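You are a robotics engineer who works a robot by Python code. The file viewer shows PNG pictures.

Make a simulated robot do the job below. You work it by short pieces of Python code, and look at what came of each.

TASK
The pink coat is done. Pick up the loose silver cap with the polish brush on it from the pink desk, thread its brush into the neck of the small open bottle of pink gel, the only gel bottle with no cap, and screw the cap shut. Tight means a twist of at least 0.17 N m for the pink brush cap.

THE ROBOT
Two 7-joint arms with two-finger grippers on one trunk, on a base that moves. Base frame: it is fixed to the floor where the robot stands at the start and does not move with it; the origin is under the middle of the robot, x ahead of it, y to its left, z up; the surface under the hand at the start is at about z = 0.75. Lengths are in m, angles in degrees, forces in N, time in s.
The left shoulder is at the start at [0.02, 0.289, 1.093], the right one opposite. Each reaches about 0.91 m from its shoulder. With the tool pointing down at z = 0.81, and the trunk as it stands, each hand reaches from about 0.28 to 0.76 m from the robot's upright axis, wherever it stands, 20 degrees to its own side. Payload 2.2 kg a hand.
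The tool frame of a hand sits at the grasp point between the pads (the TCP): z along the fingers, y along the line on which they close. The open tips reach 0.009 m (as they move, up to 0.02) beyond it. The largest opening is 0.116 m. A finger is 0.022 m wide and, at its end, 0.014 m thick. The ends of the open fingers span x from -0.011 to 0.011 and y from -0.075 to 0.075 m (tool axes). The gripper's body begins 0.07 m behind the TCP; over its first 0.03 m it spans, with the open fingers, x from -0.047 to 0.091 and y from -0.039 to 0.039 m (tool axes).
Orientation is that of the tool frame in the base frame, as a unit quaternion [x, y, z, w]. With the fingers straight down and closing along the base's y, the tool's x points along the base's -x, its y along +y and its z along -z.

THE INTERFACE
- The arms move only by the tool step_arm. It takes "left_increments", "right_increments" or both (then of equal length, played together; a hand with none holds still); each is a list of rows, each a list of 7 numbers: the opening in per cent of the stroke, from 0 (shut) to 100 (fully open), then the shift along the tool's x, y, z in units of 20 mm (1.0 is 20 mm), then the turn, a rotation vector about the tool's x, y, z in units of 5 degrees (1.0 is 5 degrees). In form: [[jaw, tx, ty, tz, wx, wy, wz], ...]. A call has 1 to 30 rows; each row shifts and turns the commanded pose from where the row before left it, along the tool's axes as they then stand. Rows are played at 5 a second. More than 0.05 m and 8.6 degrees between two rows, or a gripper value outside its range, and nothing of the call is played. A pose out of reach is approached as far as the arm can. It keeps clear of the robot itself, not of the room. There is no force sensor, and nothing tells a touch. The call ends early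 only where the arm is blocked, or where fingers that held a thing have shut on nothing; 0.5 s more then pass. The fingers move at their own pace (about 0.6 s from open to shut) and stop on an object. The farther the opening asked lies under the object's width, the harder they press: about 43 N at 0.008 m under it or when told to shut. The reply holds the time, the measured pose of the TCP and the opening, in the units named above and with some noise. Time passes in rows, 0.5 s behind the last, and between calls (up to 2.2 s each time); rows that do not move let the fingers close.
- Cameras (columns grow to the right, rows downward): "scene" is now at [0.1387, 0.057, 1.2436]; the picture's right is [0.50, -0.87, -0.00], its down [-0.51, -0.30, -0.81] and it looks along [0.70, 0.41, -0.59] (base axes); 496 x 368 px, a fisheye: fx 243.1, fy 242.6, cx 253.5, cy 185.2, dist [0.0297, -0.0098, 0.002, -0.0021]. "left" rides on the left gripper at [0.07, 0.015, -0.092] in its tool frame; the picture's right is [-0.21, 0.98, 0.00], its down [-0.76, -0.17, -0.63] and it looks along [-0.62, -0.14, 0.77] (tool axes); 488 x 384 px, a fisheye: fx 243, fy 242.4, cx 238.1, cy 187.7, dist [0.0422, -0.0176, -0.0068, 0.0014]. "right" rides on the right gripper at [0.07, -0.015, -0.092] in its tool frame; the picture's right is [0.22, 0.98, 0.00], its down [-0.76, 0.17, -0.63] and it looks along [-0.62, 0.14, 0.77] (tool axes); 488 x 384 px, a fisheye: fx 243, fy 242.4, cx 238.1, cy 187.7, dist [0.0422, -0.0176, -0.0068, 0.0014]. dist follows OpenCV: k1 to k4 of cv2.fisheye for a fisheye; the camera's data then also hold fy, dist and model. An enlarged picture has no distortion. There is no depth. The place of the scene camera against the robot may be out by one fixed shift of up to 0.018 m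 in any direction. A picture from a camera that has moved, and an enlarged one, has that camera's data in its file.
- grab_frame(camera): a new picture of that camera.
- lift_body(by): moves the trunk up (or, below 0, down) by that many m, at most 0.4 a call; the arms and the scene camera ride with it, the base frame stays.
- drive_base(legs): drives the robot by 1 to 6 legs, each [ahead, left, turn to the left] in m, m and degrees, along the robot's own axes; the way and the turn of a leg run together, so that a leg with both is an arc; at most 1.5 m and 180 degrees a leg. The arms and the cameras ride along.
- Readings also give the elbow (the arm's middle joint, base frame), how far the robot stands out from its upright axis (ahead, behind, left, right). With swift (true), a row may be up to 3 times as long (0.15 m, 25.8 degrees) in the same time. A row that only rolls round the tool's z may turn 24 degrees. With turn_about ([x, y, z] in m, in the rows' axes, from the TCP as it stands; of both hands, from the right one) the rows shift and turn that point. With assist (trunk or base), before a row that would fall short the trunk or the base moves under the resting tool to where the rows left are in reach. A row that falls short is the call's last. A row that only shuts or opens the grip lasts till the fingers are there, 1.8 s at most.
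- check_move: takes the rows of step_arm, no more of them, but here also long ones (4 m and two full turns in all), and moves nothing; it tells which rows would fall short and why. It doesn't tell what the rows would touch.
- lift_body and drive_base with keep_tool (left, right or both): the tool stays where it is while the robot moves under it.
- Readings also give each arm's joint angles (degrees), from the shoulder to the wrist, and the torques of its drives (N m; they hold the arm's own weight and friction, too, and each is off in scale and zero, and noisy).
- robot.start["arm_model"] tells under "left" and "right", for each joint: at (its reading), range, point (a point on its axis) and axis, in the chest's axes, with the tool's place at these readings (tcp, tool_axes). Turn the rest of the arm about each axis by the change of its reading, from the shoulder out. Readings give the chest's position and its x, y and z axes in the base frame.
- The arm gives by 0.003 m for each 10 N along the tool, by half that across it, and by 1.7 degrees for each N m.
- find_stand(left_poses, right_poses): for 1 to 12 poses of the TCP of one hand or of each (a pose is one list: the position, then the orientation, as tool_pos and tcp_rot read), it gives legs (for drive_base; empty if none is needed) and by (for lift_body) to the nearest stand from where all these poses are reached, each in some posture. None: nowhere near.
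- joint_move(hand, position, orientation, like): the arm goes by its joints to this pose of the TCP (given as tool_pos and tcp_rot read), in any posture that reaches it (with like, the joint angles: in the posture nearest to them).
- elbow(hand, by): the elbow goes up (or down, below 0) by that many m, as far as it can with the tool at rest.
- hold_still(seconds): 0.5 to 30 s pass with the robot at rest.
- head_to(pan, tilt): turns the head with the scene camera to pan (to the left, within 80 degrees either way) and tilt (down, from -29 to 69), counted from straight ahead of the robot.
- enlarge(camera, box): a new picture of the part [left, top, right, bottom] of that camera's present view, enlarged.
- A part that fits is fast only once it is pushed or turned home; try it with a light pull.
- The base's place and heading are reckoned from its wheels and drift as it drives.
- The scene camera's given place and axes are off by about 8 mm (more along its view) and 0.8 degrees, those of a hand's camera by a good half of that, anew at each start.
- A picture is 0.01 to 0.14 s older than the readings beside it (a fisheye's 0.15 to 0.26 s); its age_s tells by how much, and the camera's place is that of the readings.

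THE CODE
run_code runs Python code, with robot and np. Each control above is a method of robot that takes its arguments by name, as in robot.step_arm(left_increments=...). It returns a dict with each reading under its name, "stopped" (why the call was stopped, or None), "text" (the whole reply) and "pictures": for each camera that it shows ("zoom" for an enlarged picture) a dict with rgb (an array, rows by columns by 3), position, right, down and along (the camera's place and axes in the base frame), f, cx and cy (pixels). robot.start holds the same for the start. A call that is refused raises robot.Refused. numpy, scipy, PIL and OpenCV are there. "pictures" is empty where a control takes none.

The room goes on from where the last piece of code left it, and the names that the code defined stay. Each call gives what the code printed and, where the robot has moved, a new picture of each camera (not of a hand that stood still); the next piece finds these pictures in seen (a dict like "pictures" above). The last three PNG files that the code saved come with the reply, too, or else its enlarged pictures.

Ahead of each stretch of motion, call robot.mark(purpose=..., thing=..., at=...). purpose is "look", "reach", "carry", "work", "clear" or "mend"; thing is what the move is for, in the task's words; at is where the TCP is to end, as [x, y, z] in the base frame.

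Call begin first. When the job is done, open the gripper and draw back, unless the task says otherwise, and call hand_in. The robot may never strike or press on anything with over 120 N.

Request:
begin()

```text
The code runs in /workdir/runs/start0.
time: 0.0
left_tool_pos: [0.5607, 0.3697, 1.0046]
left_tcp_rot: [0.001, 1.0, 0.0, 0.001]
left_grip_width: 0.1143
left_joint angles: [144.1, 6.4, -5.3, 85.5, -2.4, -58.0, -6.7]
left_joint torques: [22.92, -1.84, 1.1, -7.23, 0.08, 0.09, -0.08]
left_elbow: [0.2549, 0.3338, 1.37]
right_tool_pos: [0.3831, -0.1153, 1.0135]
right_tcp_rot: [-0.001, 1.0, -0.001, 0.0]
right_grip_width: 0.1146
right_joint angles: [161.9, -1.0, 29.1, 117.2, -10.9, -46.8, 35.6]
right_joint torques: [12.12, 3.94, 1.51, -6.02, -0.02, 0.01, -0.16]
right_elbow: [0.1595, -0.2664, 1.4303]
trunk travel left (down, up): [-0.236, 0.254]
robot x, y, heading: [-0.0011, 0.0019, 0.2]
stands out: [0.609, 0.274, 0.445, 0.352]
chest position: [0.0047, 0.0017, 1.092]
chest axes: [[1.0, 0.0, -0.0038], [0.0, 1.0, -0.0012], [0.0038, 0.0012, 1.0]]
head pan, tilt: [30.1, 36.0]
at 0 s; pictures: scene, right, left
```

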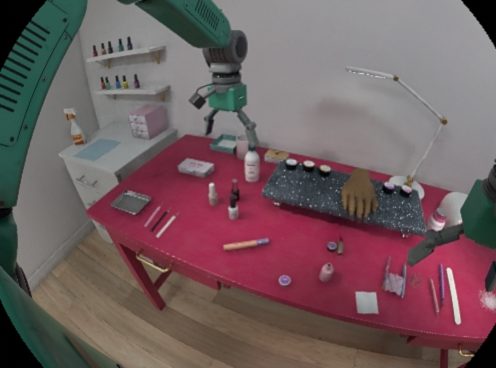

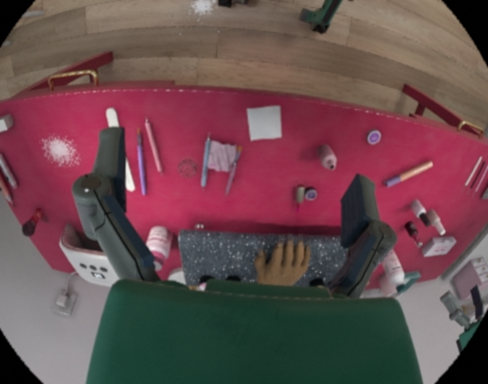

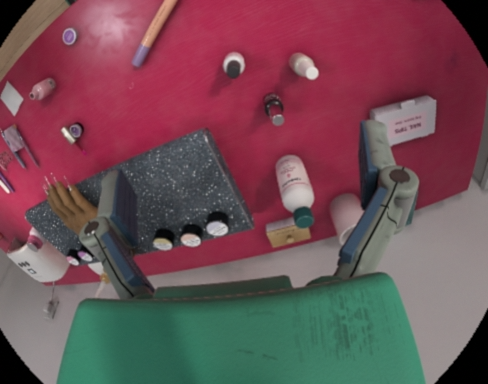

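```python
from PIL import Image
def sv(p,n): Image.fromarray(p['rgb']).save(n)
print(robot.start.keys())
for k,v in robot.start['pictures'].items(): print(k,{a:b for a,b in v.items() if a!='rgb'})
print(robot.start['arm_model'])
zs=robot.enlarge(camera='scene',box=[290,220,370,290])['pictures']['zoom']; sv(zs,'a.png')
zr=robot.enlarge(camera='right',box=[275,135,355,215])['pictures']['zoom']; sv(zr,'b.png')
zl=robot.enlarge(camera='left',box=[15,65,100,155])['pictures']['zoom']; sv(zl,'c.png')
for z in (zs,zr,zl): print({a:(b if a!='rgb' else b.shape) for a,b in z.items()})
```

```text
dict_keys(['stopped', 'text', 'time', 'left_tool_pos', 'left_tcp_rot', 'left_grip_width', 'left_joint angles', 'left_joint torques', 'left_elbow', 'right_tool_pos', 'right_tcp_rot', 'right_grip_width', 'right_joint angles', 'right_joint torques', 'right_elbow', 'trunk travel left (down, up)', 'robot x, y, heading', 'stands out', 'chest position', 'chest axes', 'head pan, tilt', 'pictures', 'arm_model'])
scene {'position': array([0.1387, 0.057 , 1.2436]), 'right': array([ 5.014e-01, -8.652e-01, -8.000e-04]), 'down': array([-0.5114, -0.2956, -0.8069]), 'along': array([ 0.6979,  0.405 , -0.5907]), 'f': 243.1, 'cx': 253.5, 'cy': 185.2, 'fy': 242.6, 'dist': array([ 0.0297, -0.0098,  0.002 , -0.0021]), 'model': 'fisheye', 'age_s': 0.219}
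right {'position': array([ 0.3134, -0.131 ,  1.1053]), 'right': array([-2.151e-01,  9.766e-01, -6.000e-04]), 'down': array([0.7569, 0.1671, 0.6318]), 'along': array([ 0.6171,  0.1355, -0.7752]), 'f': 243.0, 'cx': 238.1, 'cy': 187.7, 'fy': 242.4, 'dist': array([ 0.0422, -0.0176, -0.0068,  0.0014]), 'model': 'fisheye', 'age_s': 0.176}
left {'position': array([0.4914, 0.3872, 1.0966]), 'right': array([ 2.141e-01,  9.768e-01, -3.000e-04]), 'down': array([ 0.7563, -0.1655,  0.633 ]), 'along': array([ 0.6183, -0.1358, -0.7742]), 'f': 243.0, 'cx': 238.1, 'cy': 187.7, 'fy': 242.4, 'dist': array([ 0.0422, -0.0176, -0.0068,  0.0014]), 'model': 'fisheye', 'age_s': 0.193}
{'left': {'at': [144.1, 6.4, -5.27, 85.55, -2.43, -57.95, -6.73], 'range': [[-66.0, 170.0], [-23.0, 147.0], [-147.0, 147.0], [2.0, 144.0], [-164.0, 164.0], [-115.0, 115.0], [-172.0, 172.0]], 'point': [[0.0159, 0.2143, 0.0014], [0.0159, 0.2872, 0.0015], [0.0792, 0.2993, 0.0896], [0.252, 0.3303, 0.2769], [0.359, 0.3443, 0.2471], [0.5522, 0.3672, 0.1272], [0.5526, 0.3673, 0.0722]], 'axis': [[0.0, -1.0, -0.0012], [-0.8122, -0.0007, 0.5833], [-0.5797, -0.1104, -0.8073], [-0.1394, 0.9896, -0.0353], [-0.8454, -0.1003, 0.5246], [0.1174, -0.9931, -0.0008], [-0.007, -0.0016, 1.0]], 'slides': [False, False, False, False, False, False, False], 'tcp': [0.5536, 0.3676, -0.0804], 'tool_axes': [[-1.0, -0.0001, -0.007], [-0.0001, 1.0, 0.0016], [0.007, 0.0016, -1.0]]}, 'right': {'at': [161.95, -1.01, 29.11, 117.22, -10.85, -46.78, 35.55], 'range': [[-66.0, 170.0], [-23.0, 147.0], [-147.0, 147.0], [2.0, 144.0], [-164.0, 164.0], [-115.0, 115.0], [-172.0, 172.0]], 'point': [[0.0159, -0.217, 0.0008], [0.0159, -0.2899, 0.0007], [0.0493, -0.2881, 0.1047], [0.1533, -0.2687, 0.3386], [0.2379, -0.2156, 0.288], [0.3743, -0.1184, 0.1326], [0.3747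, -0.1183, 0.0776]], 'axis': [[0.0, -1.0, -0.0012], [0.9519, 0.0004, -0.3063], [0.3063, 0.0165, 0.9518], [-0.4679, 0.8734, 0.1354], [0.5971, 0.4253, -0.6801], [0.5822, -0.8131, 0.0026], [0.0067, 0.0015, -1.0]], 'slides': [False, False, False, False, False, False, False], 'tcp': [0.3757, -0.1181, -0.075], 'tool_axes': [[-1.0, -0.0008, -0.0067], [-0.0008, 1.0, 0.0015], [0.0067, 0.0015, -1.0]]}}
{'position': array([0.1387, 0.057 , 1.2436]), 'right': array([ 5.014e-01, -8.652e-01, -8.000e-04]), 'down': array([-0.5114, -0.2956, -0.8069]), 'along': array([ 0.6979,  0.405 , -0.5907]), 'f': 1243.3, 'cx': -189.7, 'cy': -151.8, 'age_s': 0.219, 'rgb': (496, 496, 3)}
{'position': array([ 0.3134, -0.131 ,  1.1053]), 'right': array([-2.151e-01,  9.766e-01, -6.000e-04]), 'down': array([0.7569, 0.1671, 0.6318]), 'along': array([ 0.6171,  0.1355, -0.7752]), 'f': 1311.4, 'cx': -200.8, 'cy': 319.6, 'age_s': 0.176, 'rgb': (488, 488, 3)}
{'position': array([0.4914, 0.3872, 1.0966]), 'right': array([ 2.141e-01,  9.768e-01, -3.000e-04]), 'down': array([ 0.7563, -0.1655,  0.633 ]), 'along': array([ 0.6183, -0.1358, -0.7742]), 'f': 593.6, 'cx': 864.1, 'cy': 526.7, 'age_s': 0.193, 'rgb': (488, 488, 3)}
at 0 s; pictures: a.png, b.png, c.png
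```

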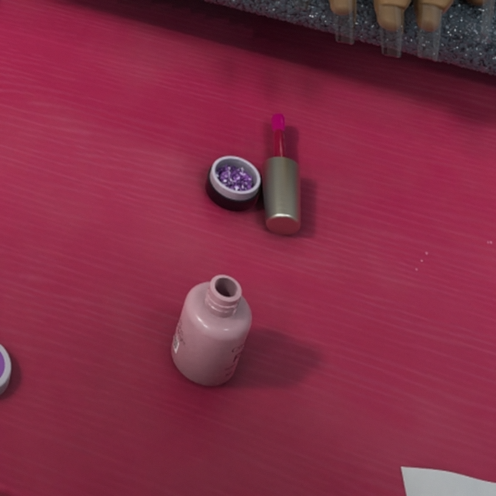

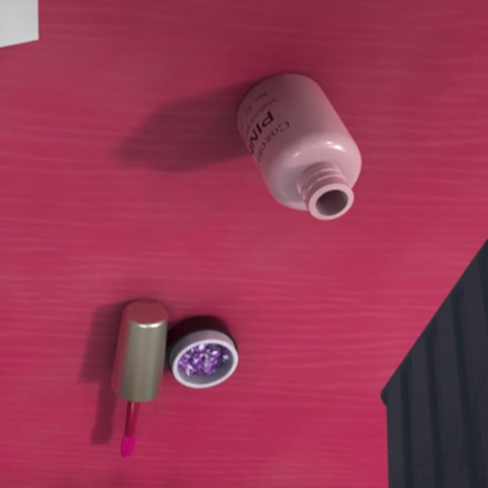

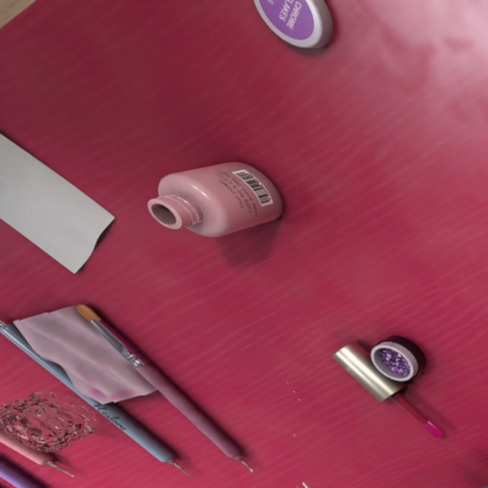

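```python
Z={}
def en(cam,box,name,scale=2):
    z=robot.enlarge(camera=cam,box=box)['pictures']['zoom']; Z[name]=z
    im=Image.fromarray(z['rgb']); im=im.resize((im.width*scale,im.height*scale),Image.BICUBIC); im.save(name+'.png'); return z
en('scene',[318,226,354,262],'s1')
en('right',[285,178,325,218],'r1')
en('left',[53,114,93,154],'l1')
```

```text
at 0 s; pictures: s1.png, r1.png, l1.png
```

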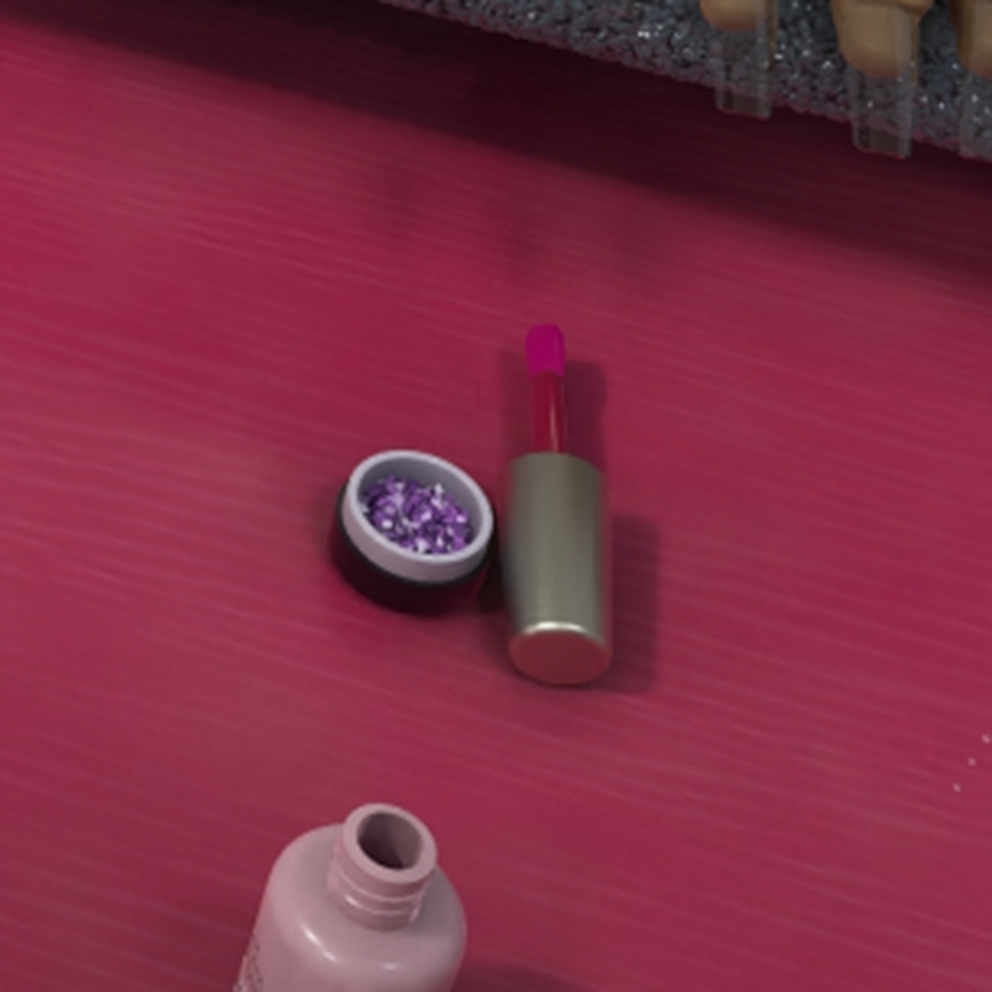

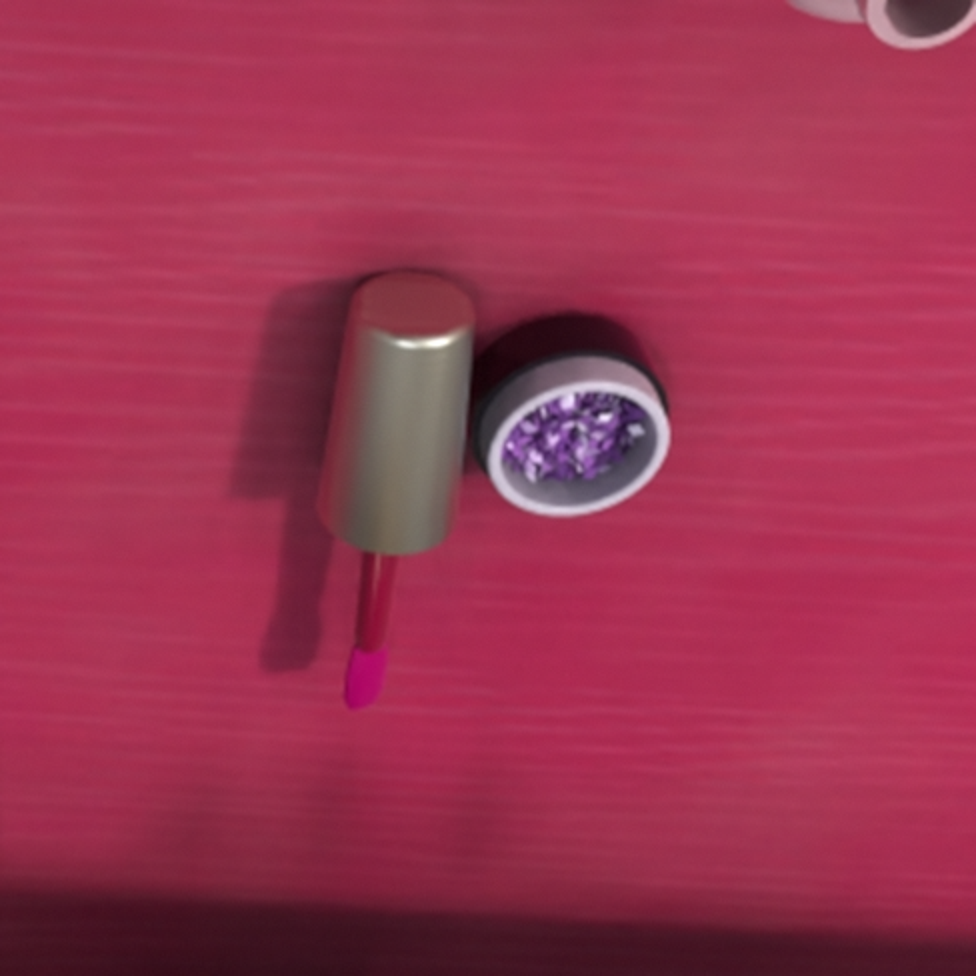

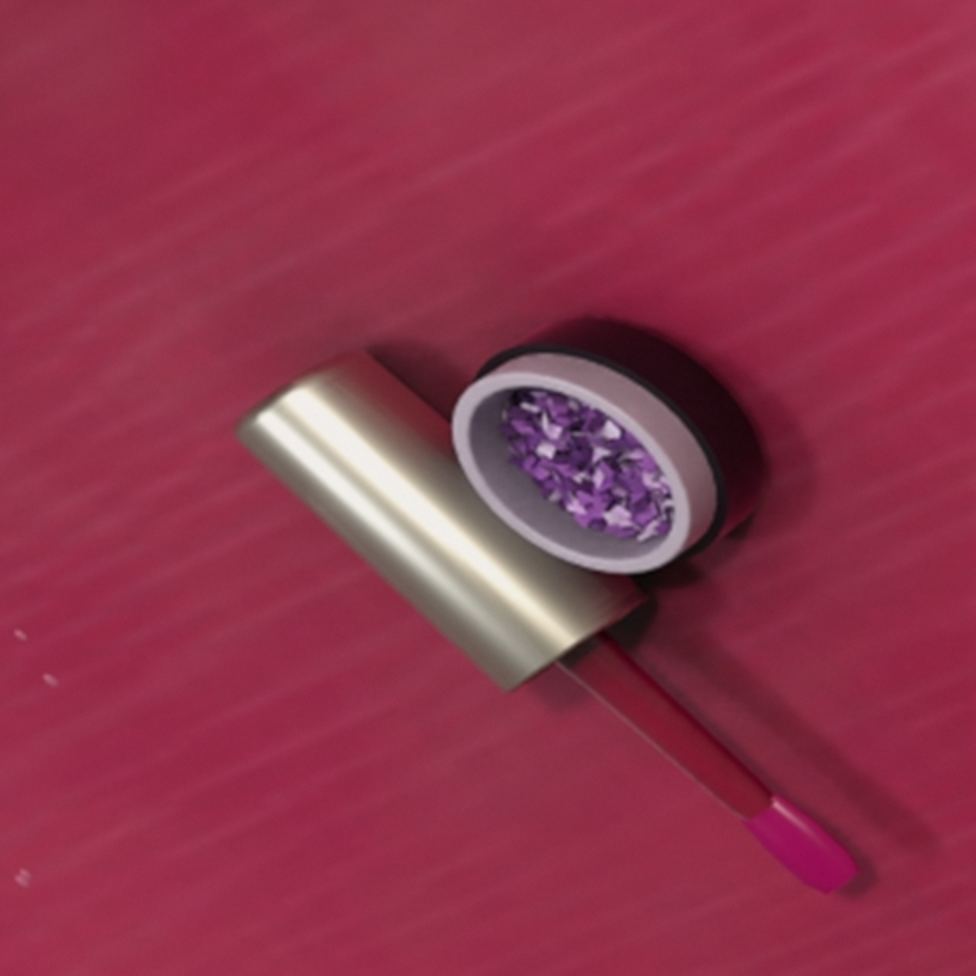

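```python
en('scene',[309,254,345,290],'s2')
en('right',[308,138,348,178],'r2')
en('left',[22,70,62,110],'l2')
```

```text
at 0 s; pictures: s2.png, r2.png, l2.png
```

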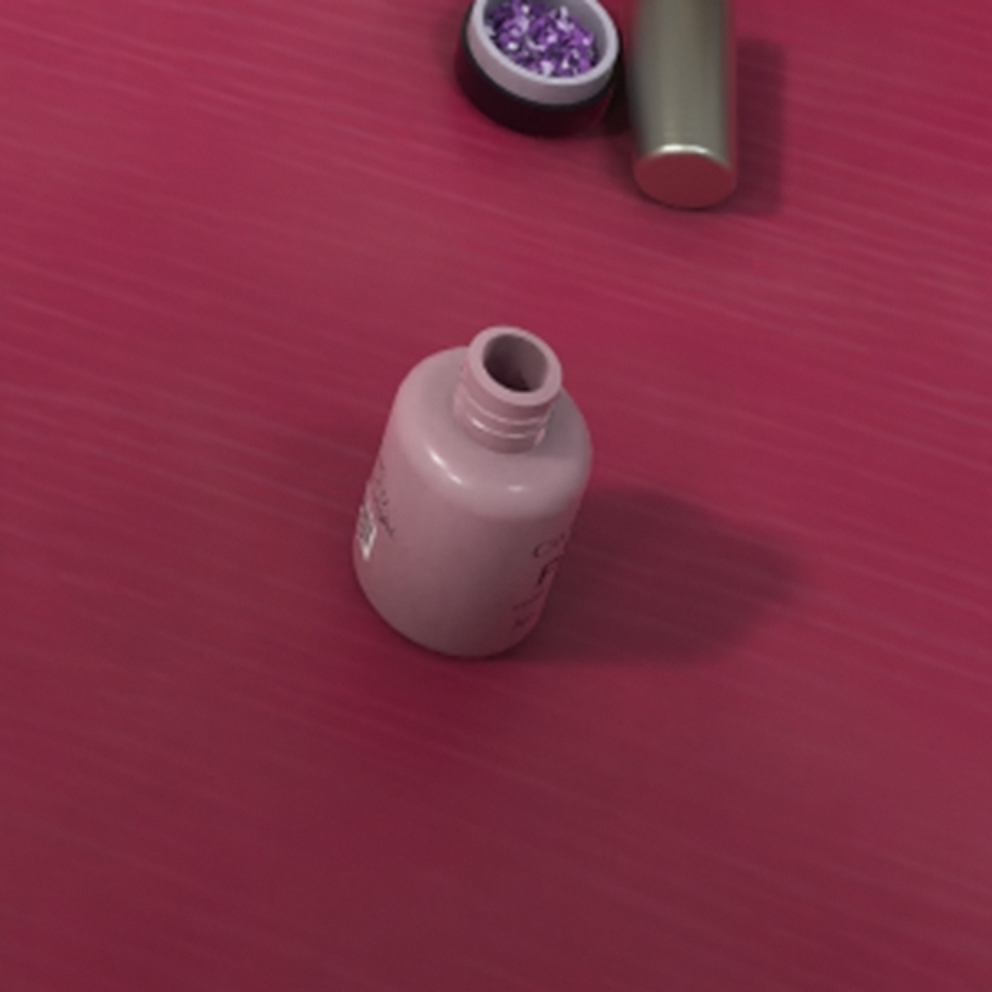

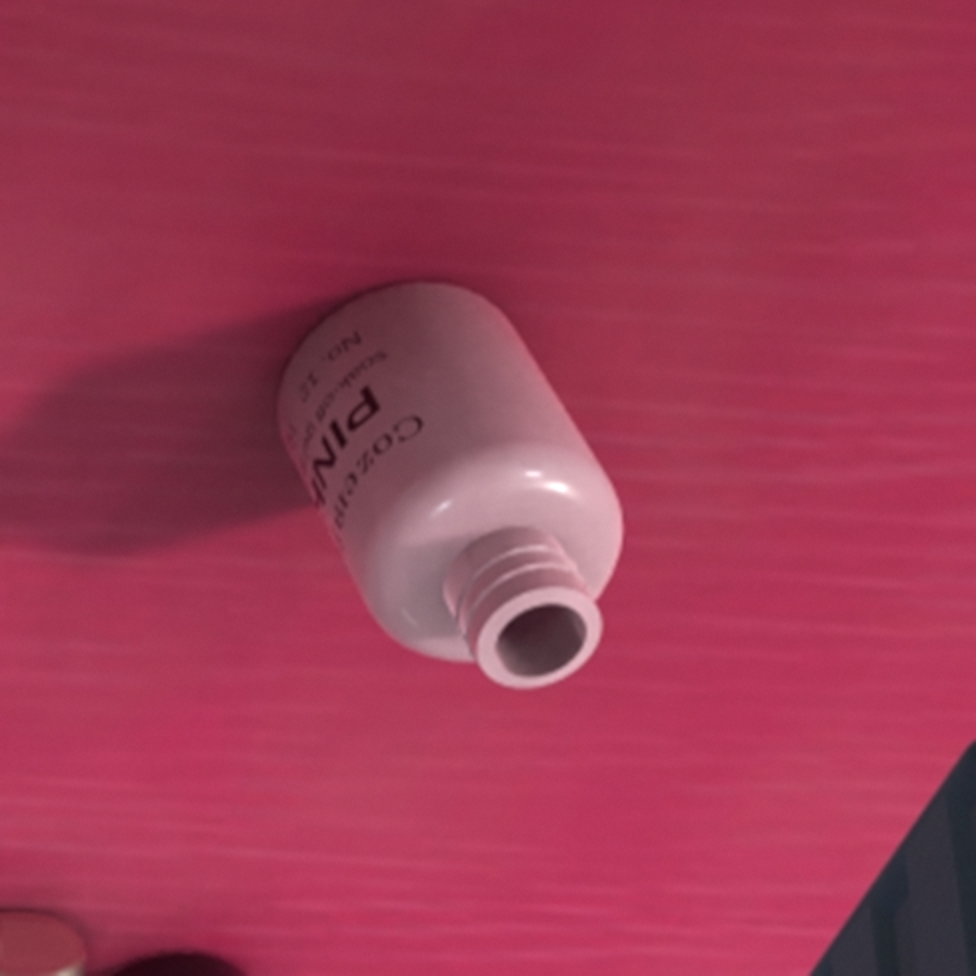

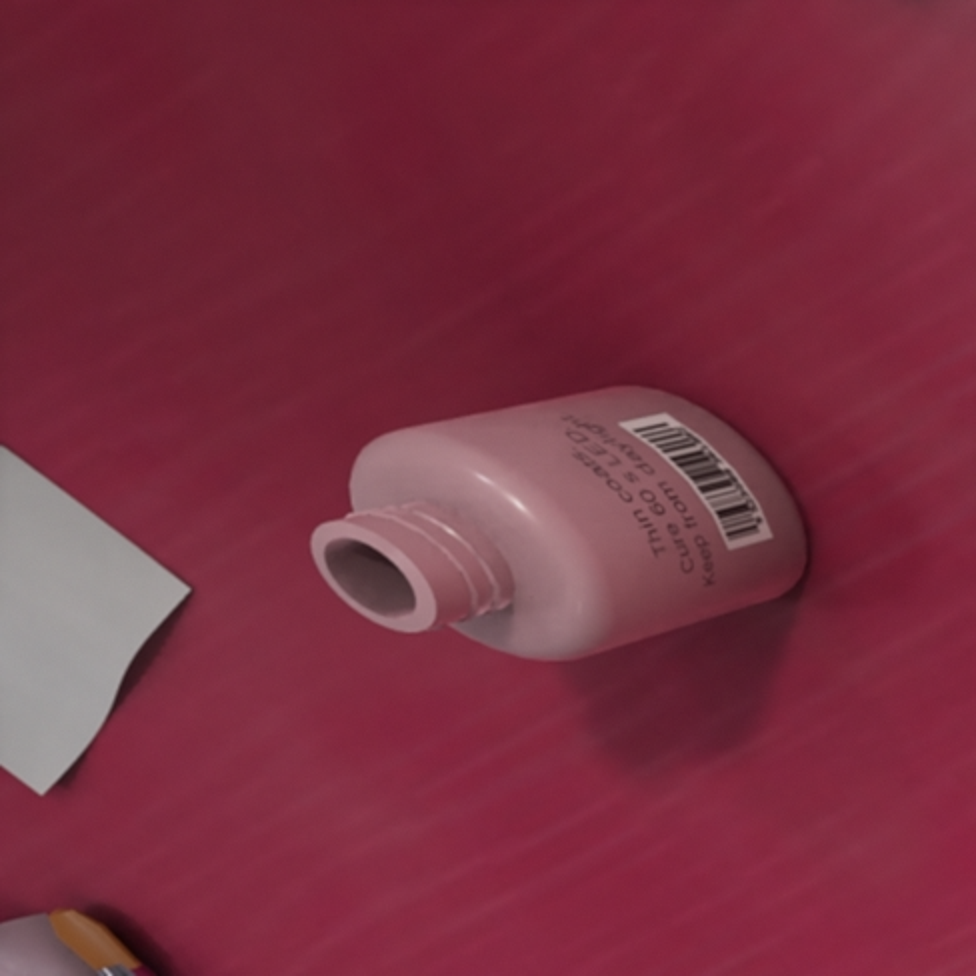

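```python
from scipy.spatial.transform import Rotation as Rot, Slerp
from scipy.optimize import least_squares
import cv2
np.set_printoptions(precision=4,suppress=True,linewidth=150)
def ray(z,uv,s=2):
    u=(uv[0]+0.5)/s-0.5; v=(uv[1]+0.5)/s-0.5
    if z.get('model')=='fisheye':
        K=np.array([[z['f'],0,z['cx']],[0,z['fy'],z['cy']],[0,0,1.]])
        x,y=cv2.fisheye.undistortPoints(np.array([[[u,v]]],float),K,np.array(z['dist']))[0,0]
    else:
        x=(u-z['cx'])/z['f']; y=(v-z['cy'])/z['f']
    d=z['along']+x*z['right']+y*z['down']; return z['position'],d/np.linalg.norm(d)
def proj(z,P,s=2):
    d=np.atleast_2d(P)-z['position']; a=d@z['along']; x=d@z['right']/a; y=d@z['down']/a
    if z.get('model')=='fisheye':
        r=np.hypot(x,y); th=np.arctan2(np.hypot(d@z['right'],d@z['down']),a); k=z['dist']; td=th*(1+k[0]*th**2+k[1]*th**4+k[2]*th**6+k[3]*th**8)
        u=z['f']*td*x/r*np.sign(a)+z['cx']; v=z['fy']*td*y/r*np.sign(a)+z['cy']
    else:
        u=z['f']*x+z['cx']; v=z['f']*y+z['cy']
    return np.squeeze(np.c_[(u+.5)*s-.5,(v+.5)*s-.5])
def tri(rs):
    A=np.zeros((3,3));b=np.zeros(3)
    for o,d in rs:
        M=np.eye(3)-np.outer(d,d);A+=M;b+=M@o
    p=np.linalg.solve(A,b)
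    return p,np.array([np.linalg.norm(np.cross(p-o,d)) for o,d in rs])
def onz(r,z): o,d=r; return o+d*(z-o[2])/d[2]
pts={'mouth':[('s2',(514,366)),('r2',(540,638)),('l2',(373,576))],
'pot':[('s1',(418,508)),('r1',(578,448)),('l1',(571,473))],
'tip':[('s1',(545,327)),('r1',(361,705)),('l1',(846,880))],
'brushbase':[('s1',(547,377)),('r1',(370,649)),('l1',(762,811))],
'captop':[('s1',(560,656)),('r1',(414,305)),('l1',(301,390))],
'padcorner':[]}
for k,v in pts.items():
    if not v: continue
    rs=[ray(Z[n],uv) for n,uv in v]
    print(k,tri(rs),'RL',tri(rs[1:]),'SR',tri(rs[:2])[0],'SL',tri([rs[0],rs[2]])[0])
en('scene',[230,170,470,340],'s3')
en('right',[160,80,440,300],'r3')
```

```text
mouth (array([0.4844, 0.0621, 0.7975]), array([0.0024, 0.0017, 0.0021])) RL (array([0.4835, 0.0611, 0.7962]), array([0.0012, 0.0012])) SR [0.4872 0.0626 0.7951] SL [0.4836 0.0638 0.7997]
pot (array([0.5795, 0.0753, 0.7575]), array([0.0031, 0.0017, 0.0027])) RL (array([0.5787, 0.0744, 0.7556]), array([0.0014, 0.0014])) SR [0.5831 0.0759 0.7551] SL [0.5782 0.0772 0.7601]
tip (array([0.632 , 0.0672, 0.7538]), array([0.0036, 0.0015, 0.0033])) RL (array([0.6312, 0.0666, 0.7518]), array([0.0017, 0.0017])) SR [0.6353 0.0673 0.7526] SL [0.6305 0.0688 0.7562]
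brushbase (array([0.6213, 0.0642, 0.754 ]), array([0.0031, 0.0013, 0.0029])) RL (array([0.6206, 0.0636, 0.7522]), array([0.0015, 0.0015])) SR [0.6245 0.0644 0.7527] SL [0.62   0.0657 0.7562]
captop (array([0.5662, 0.0487, 0.7521]), array([0.0031, 0.0016, 0.0025])) RL (array([0.5654, 0.048 , 0.7502]), array([0.0011, 0.0011])) SR [0.5687 0.0487 0.7509] SL [0.5654 0.0504 0.7544]
at 0 s; pictures: s3.png, r3.png
```

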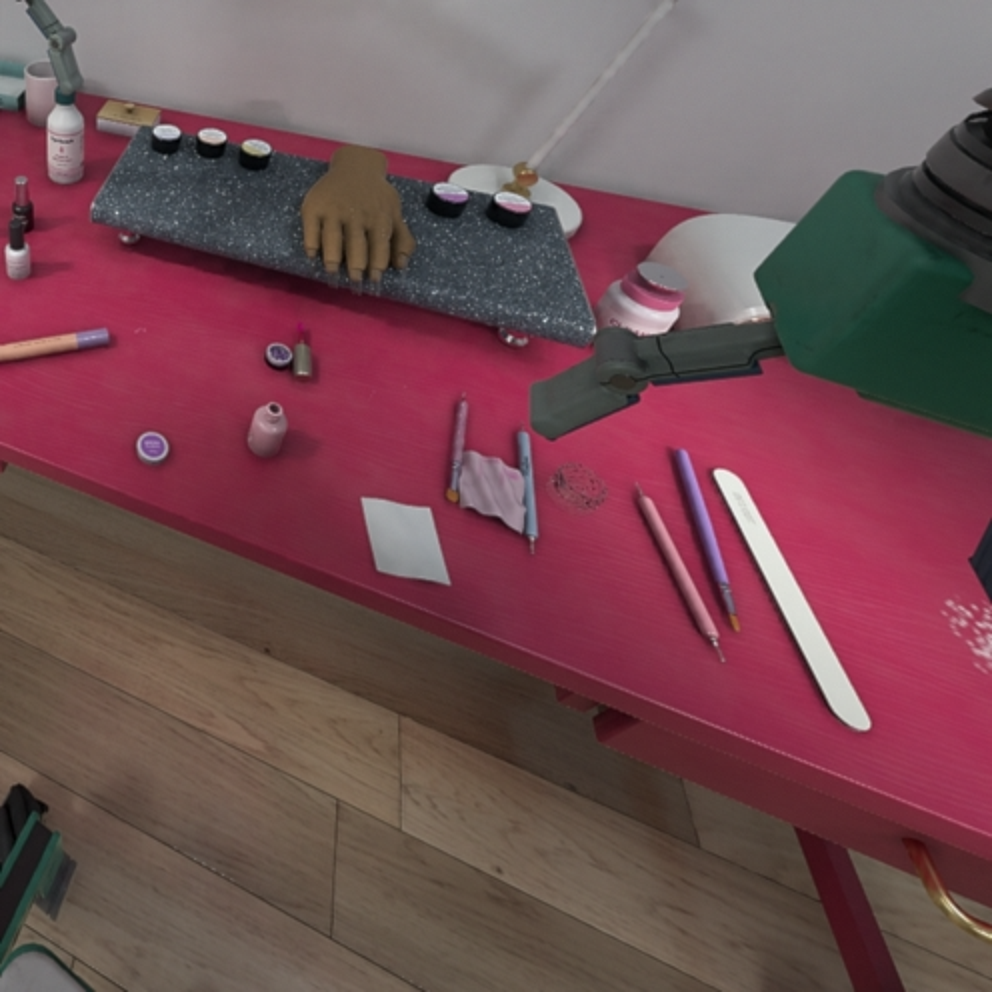

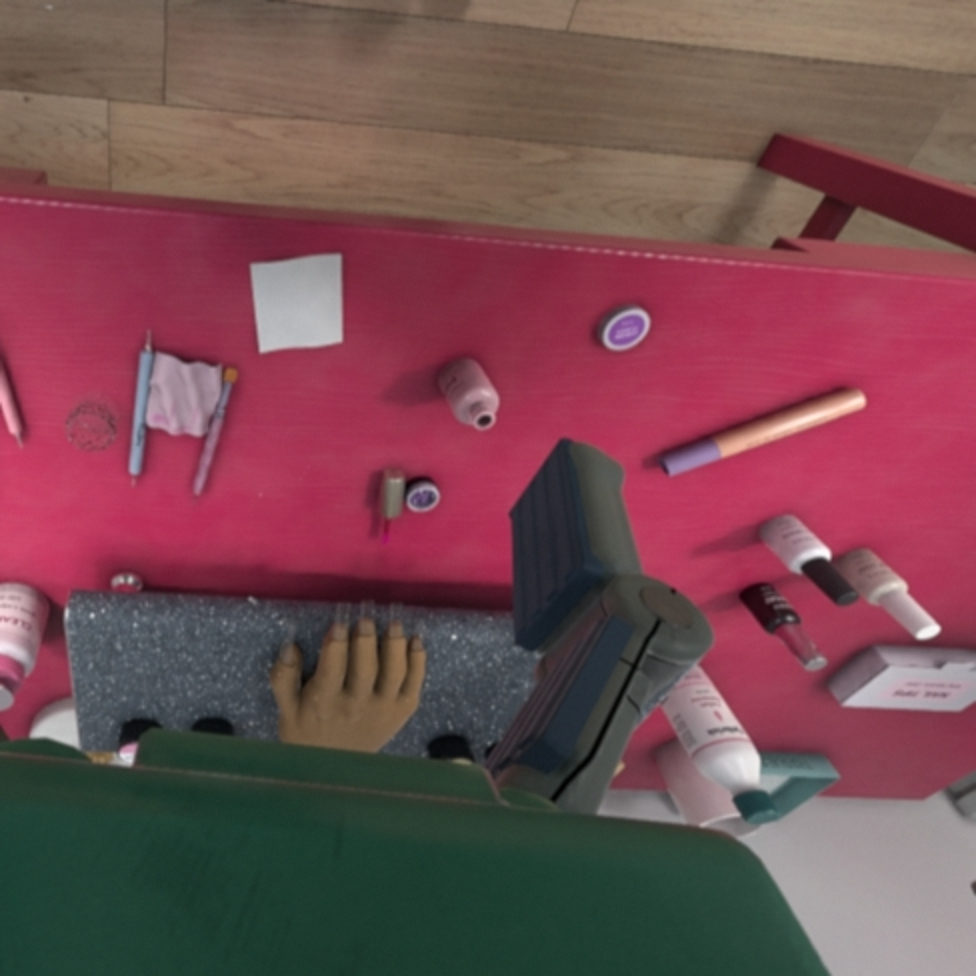

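```python
en('scene',[175,50,285,160],'s4')
en('right',[310,160,430,300],'r4')
en('right',[50,115,190,295],'r5')
```

```text
at 0 s; pictures: s4.png, r4.png, r5.png
```

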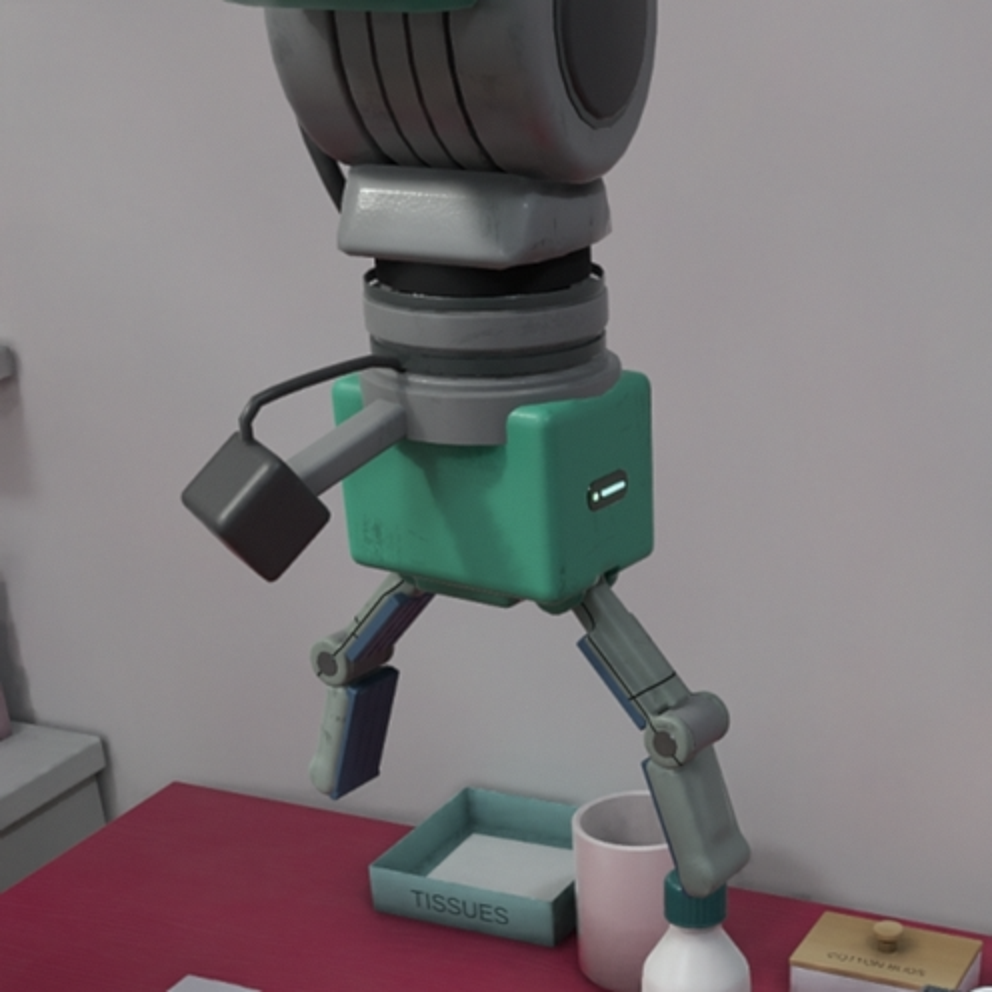

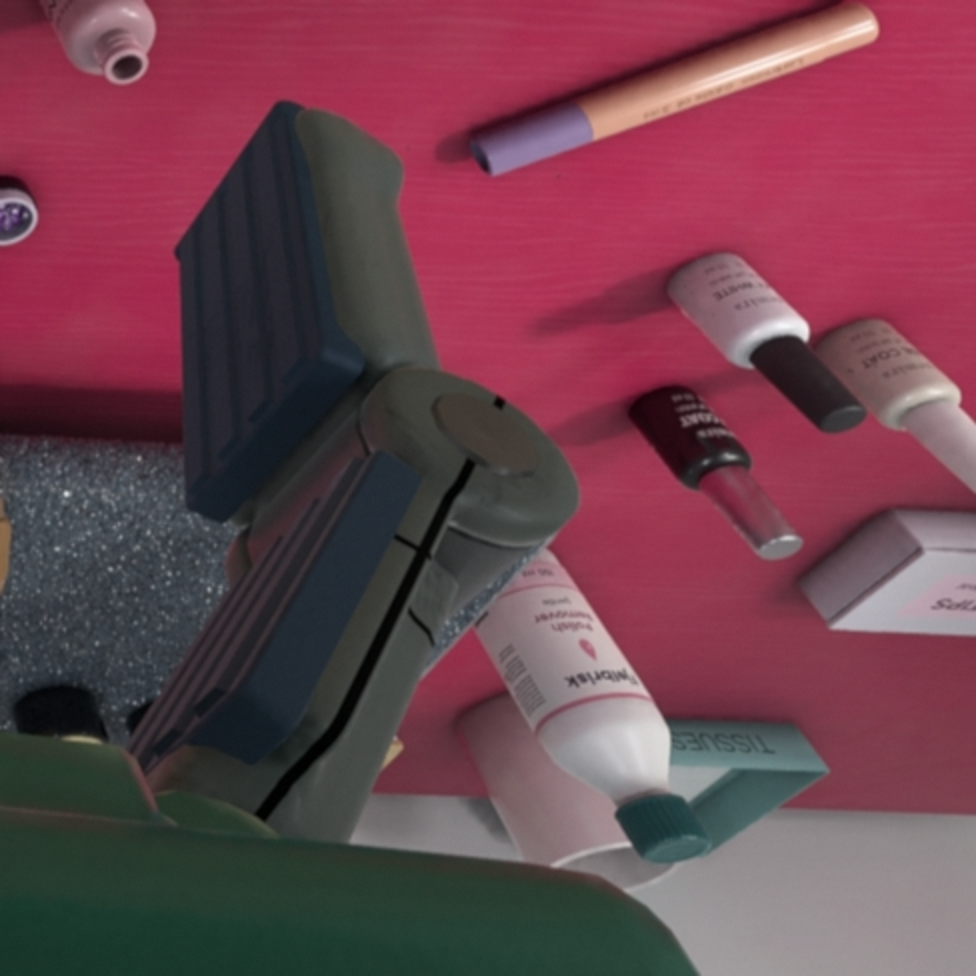

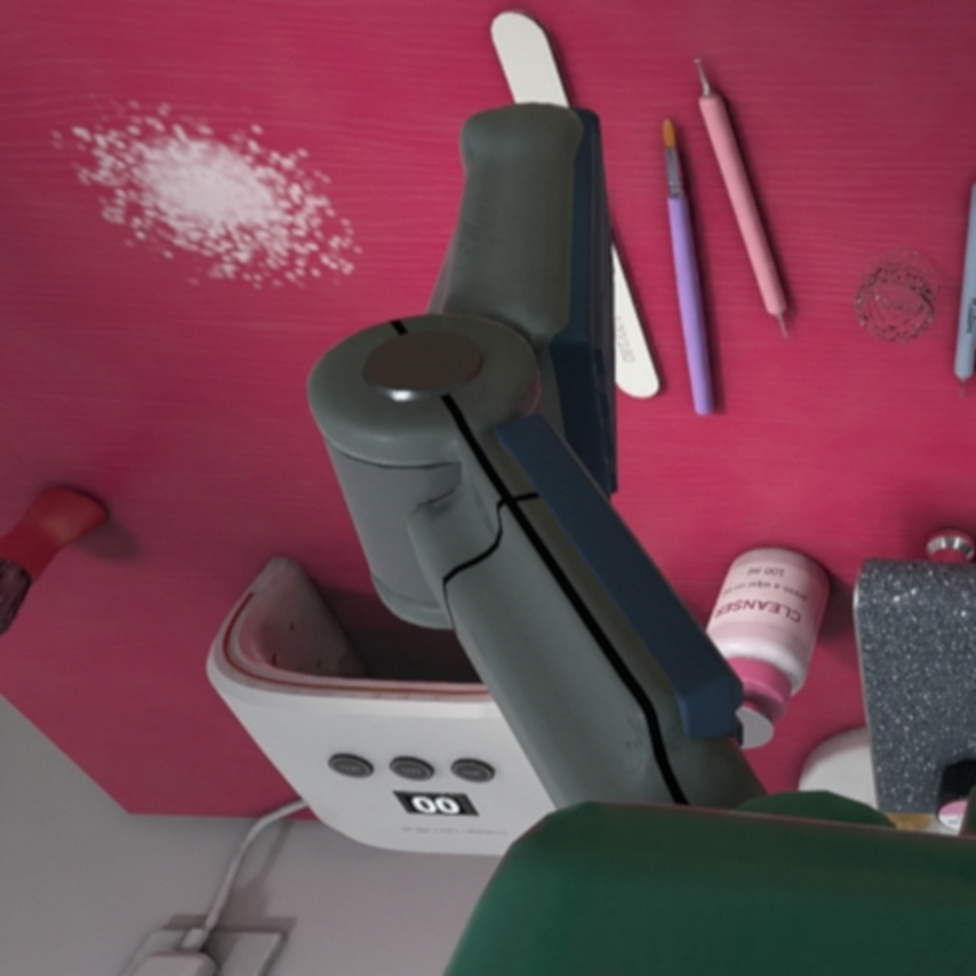

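```python
def around(cam,P,size,name,scale=2,pic=None):
    pic=pic or robot.grab_frame(camera=cam)['pictures'][cam]
    u,v=proj(pic,np.array(P,float),1); H,W=pic['rgb'].shape[:2]
    l=int(round(np.clip(u-size/2,0,W-size))); t=int(round(np.clip(v-size/2,0,H-size)))
    return en(cam,[l,t,l+size,t+size],name,scale)
for c,n in (('scene','s5'),('right','r6'),('left','l5')):
    around(c,[0.58,0.36,0.79],{'scene':110,'right':90,'left':220}[c],n)
```

```text
at 0 s; pictures: s5.png, r6.png, l5.png
```

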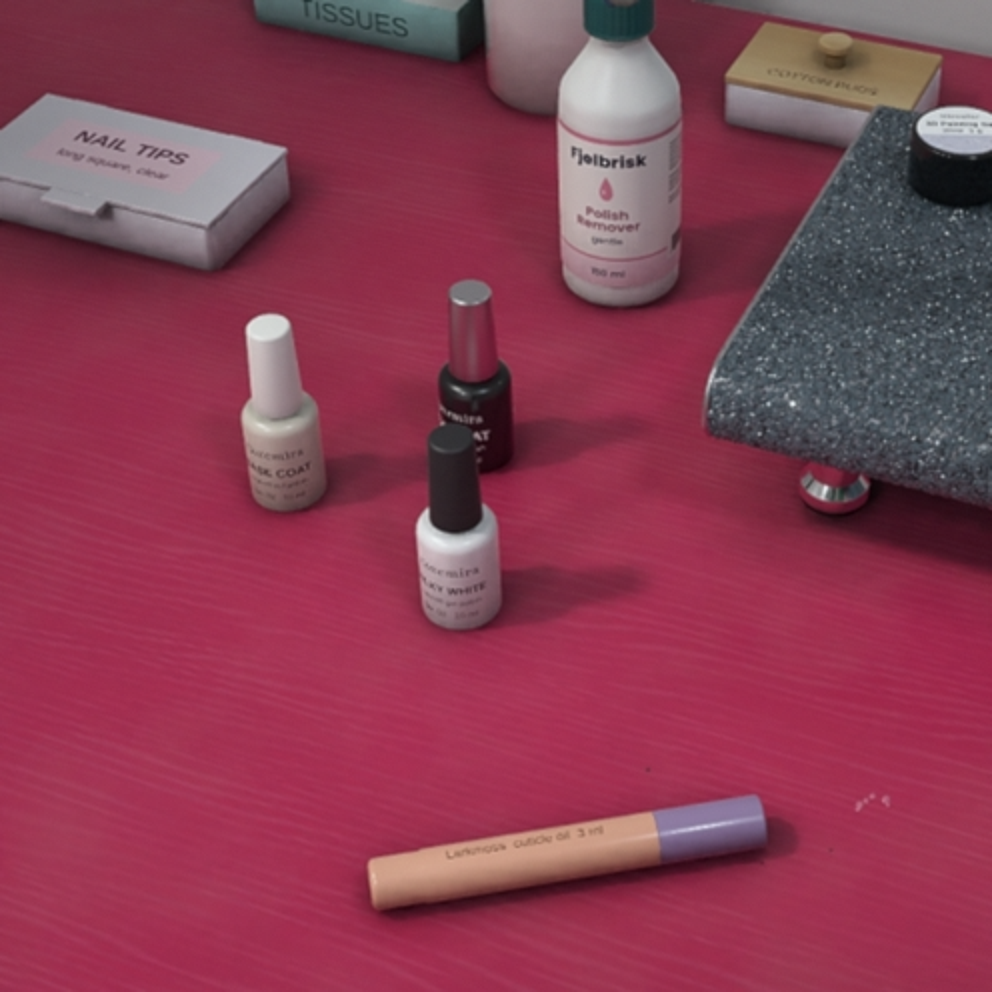

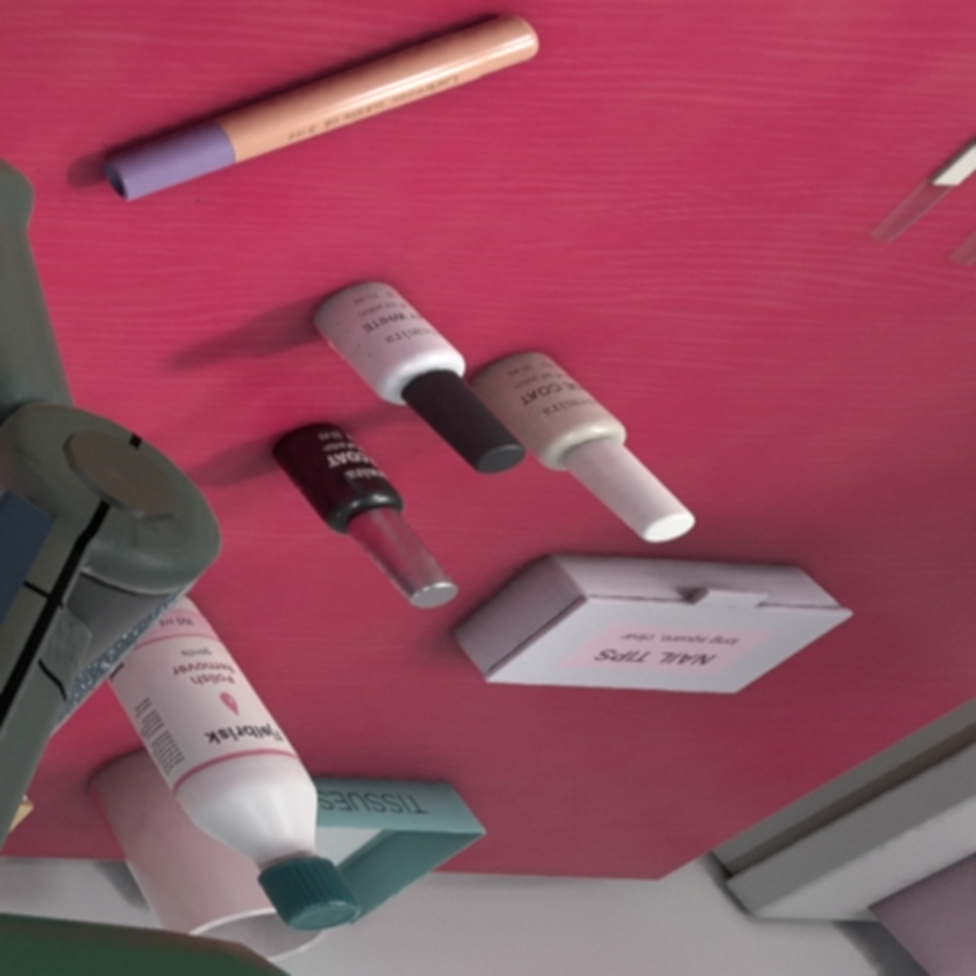

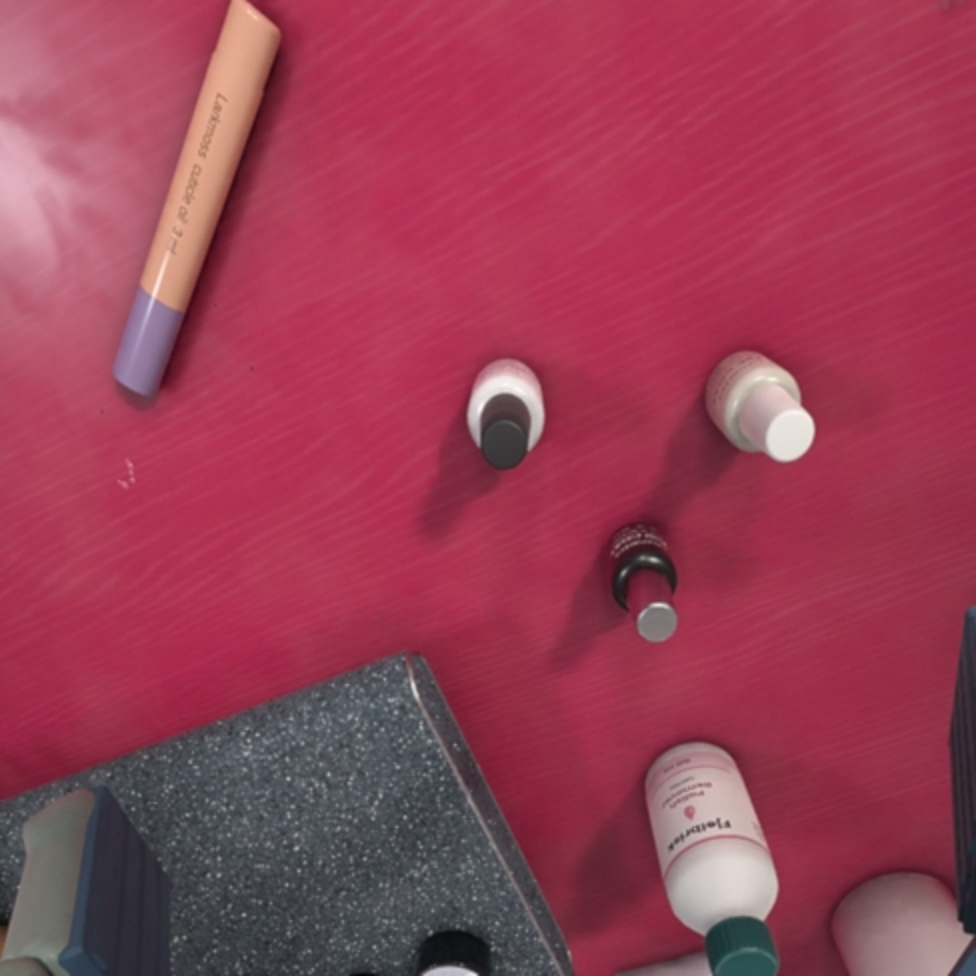

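```python
for c,n in (('scene','s6'),('right','r7'),('left','l6')):
    around(c,[0.51,-0.06,0.745],{'scene':80,'right':100,'left':100}[c],n)
```

```text
at 0 s; pictures: s6.png, r7.png, l6.png
```

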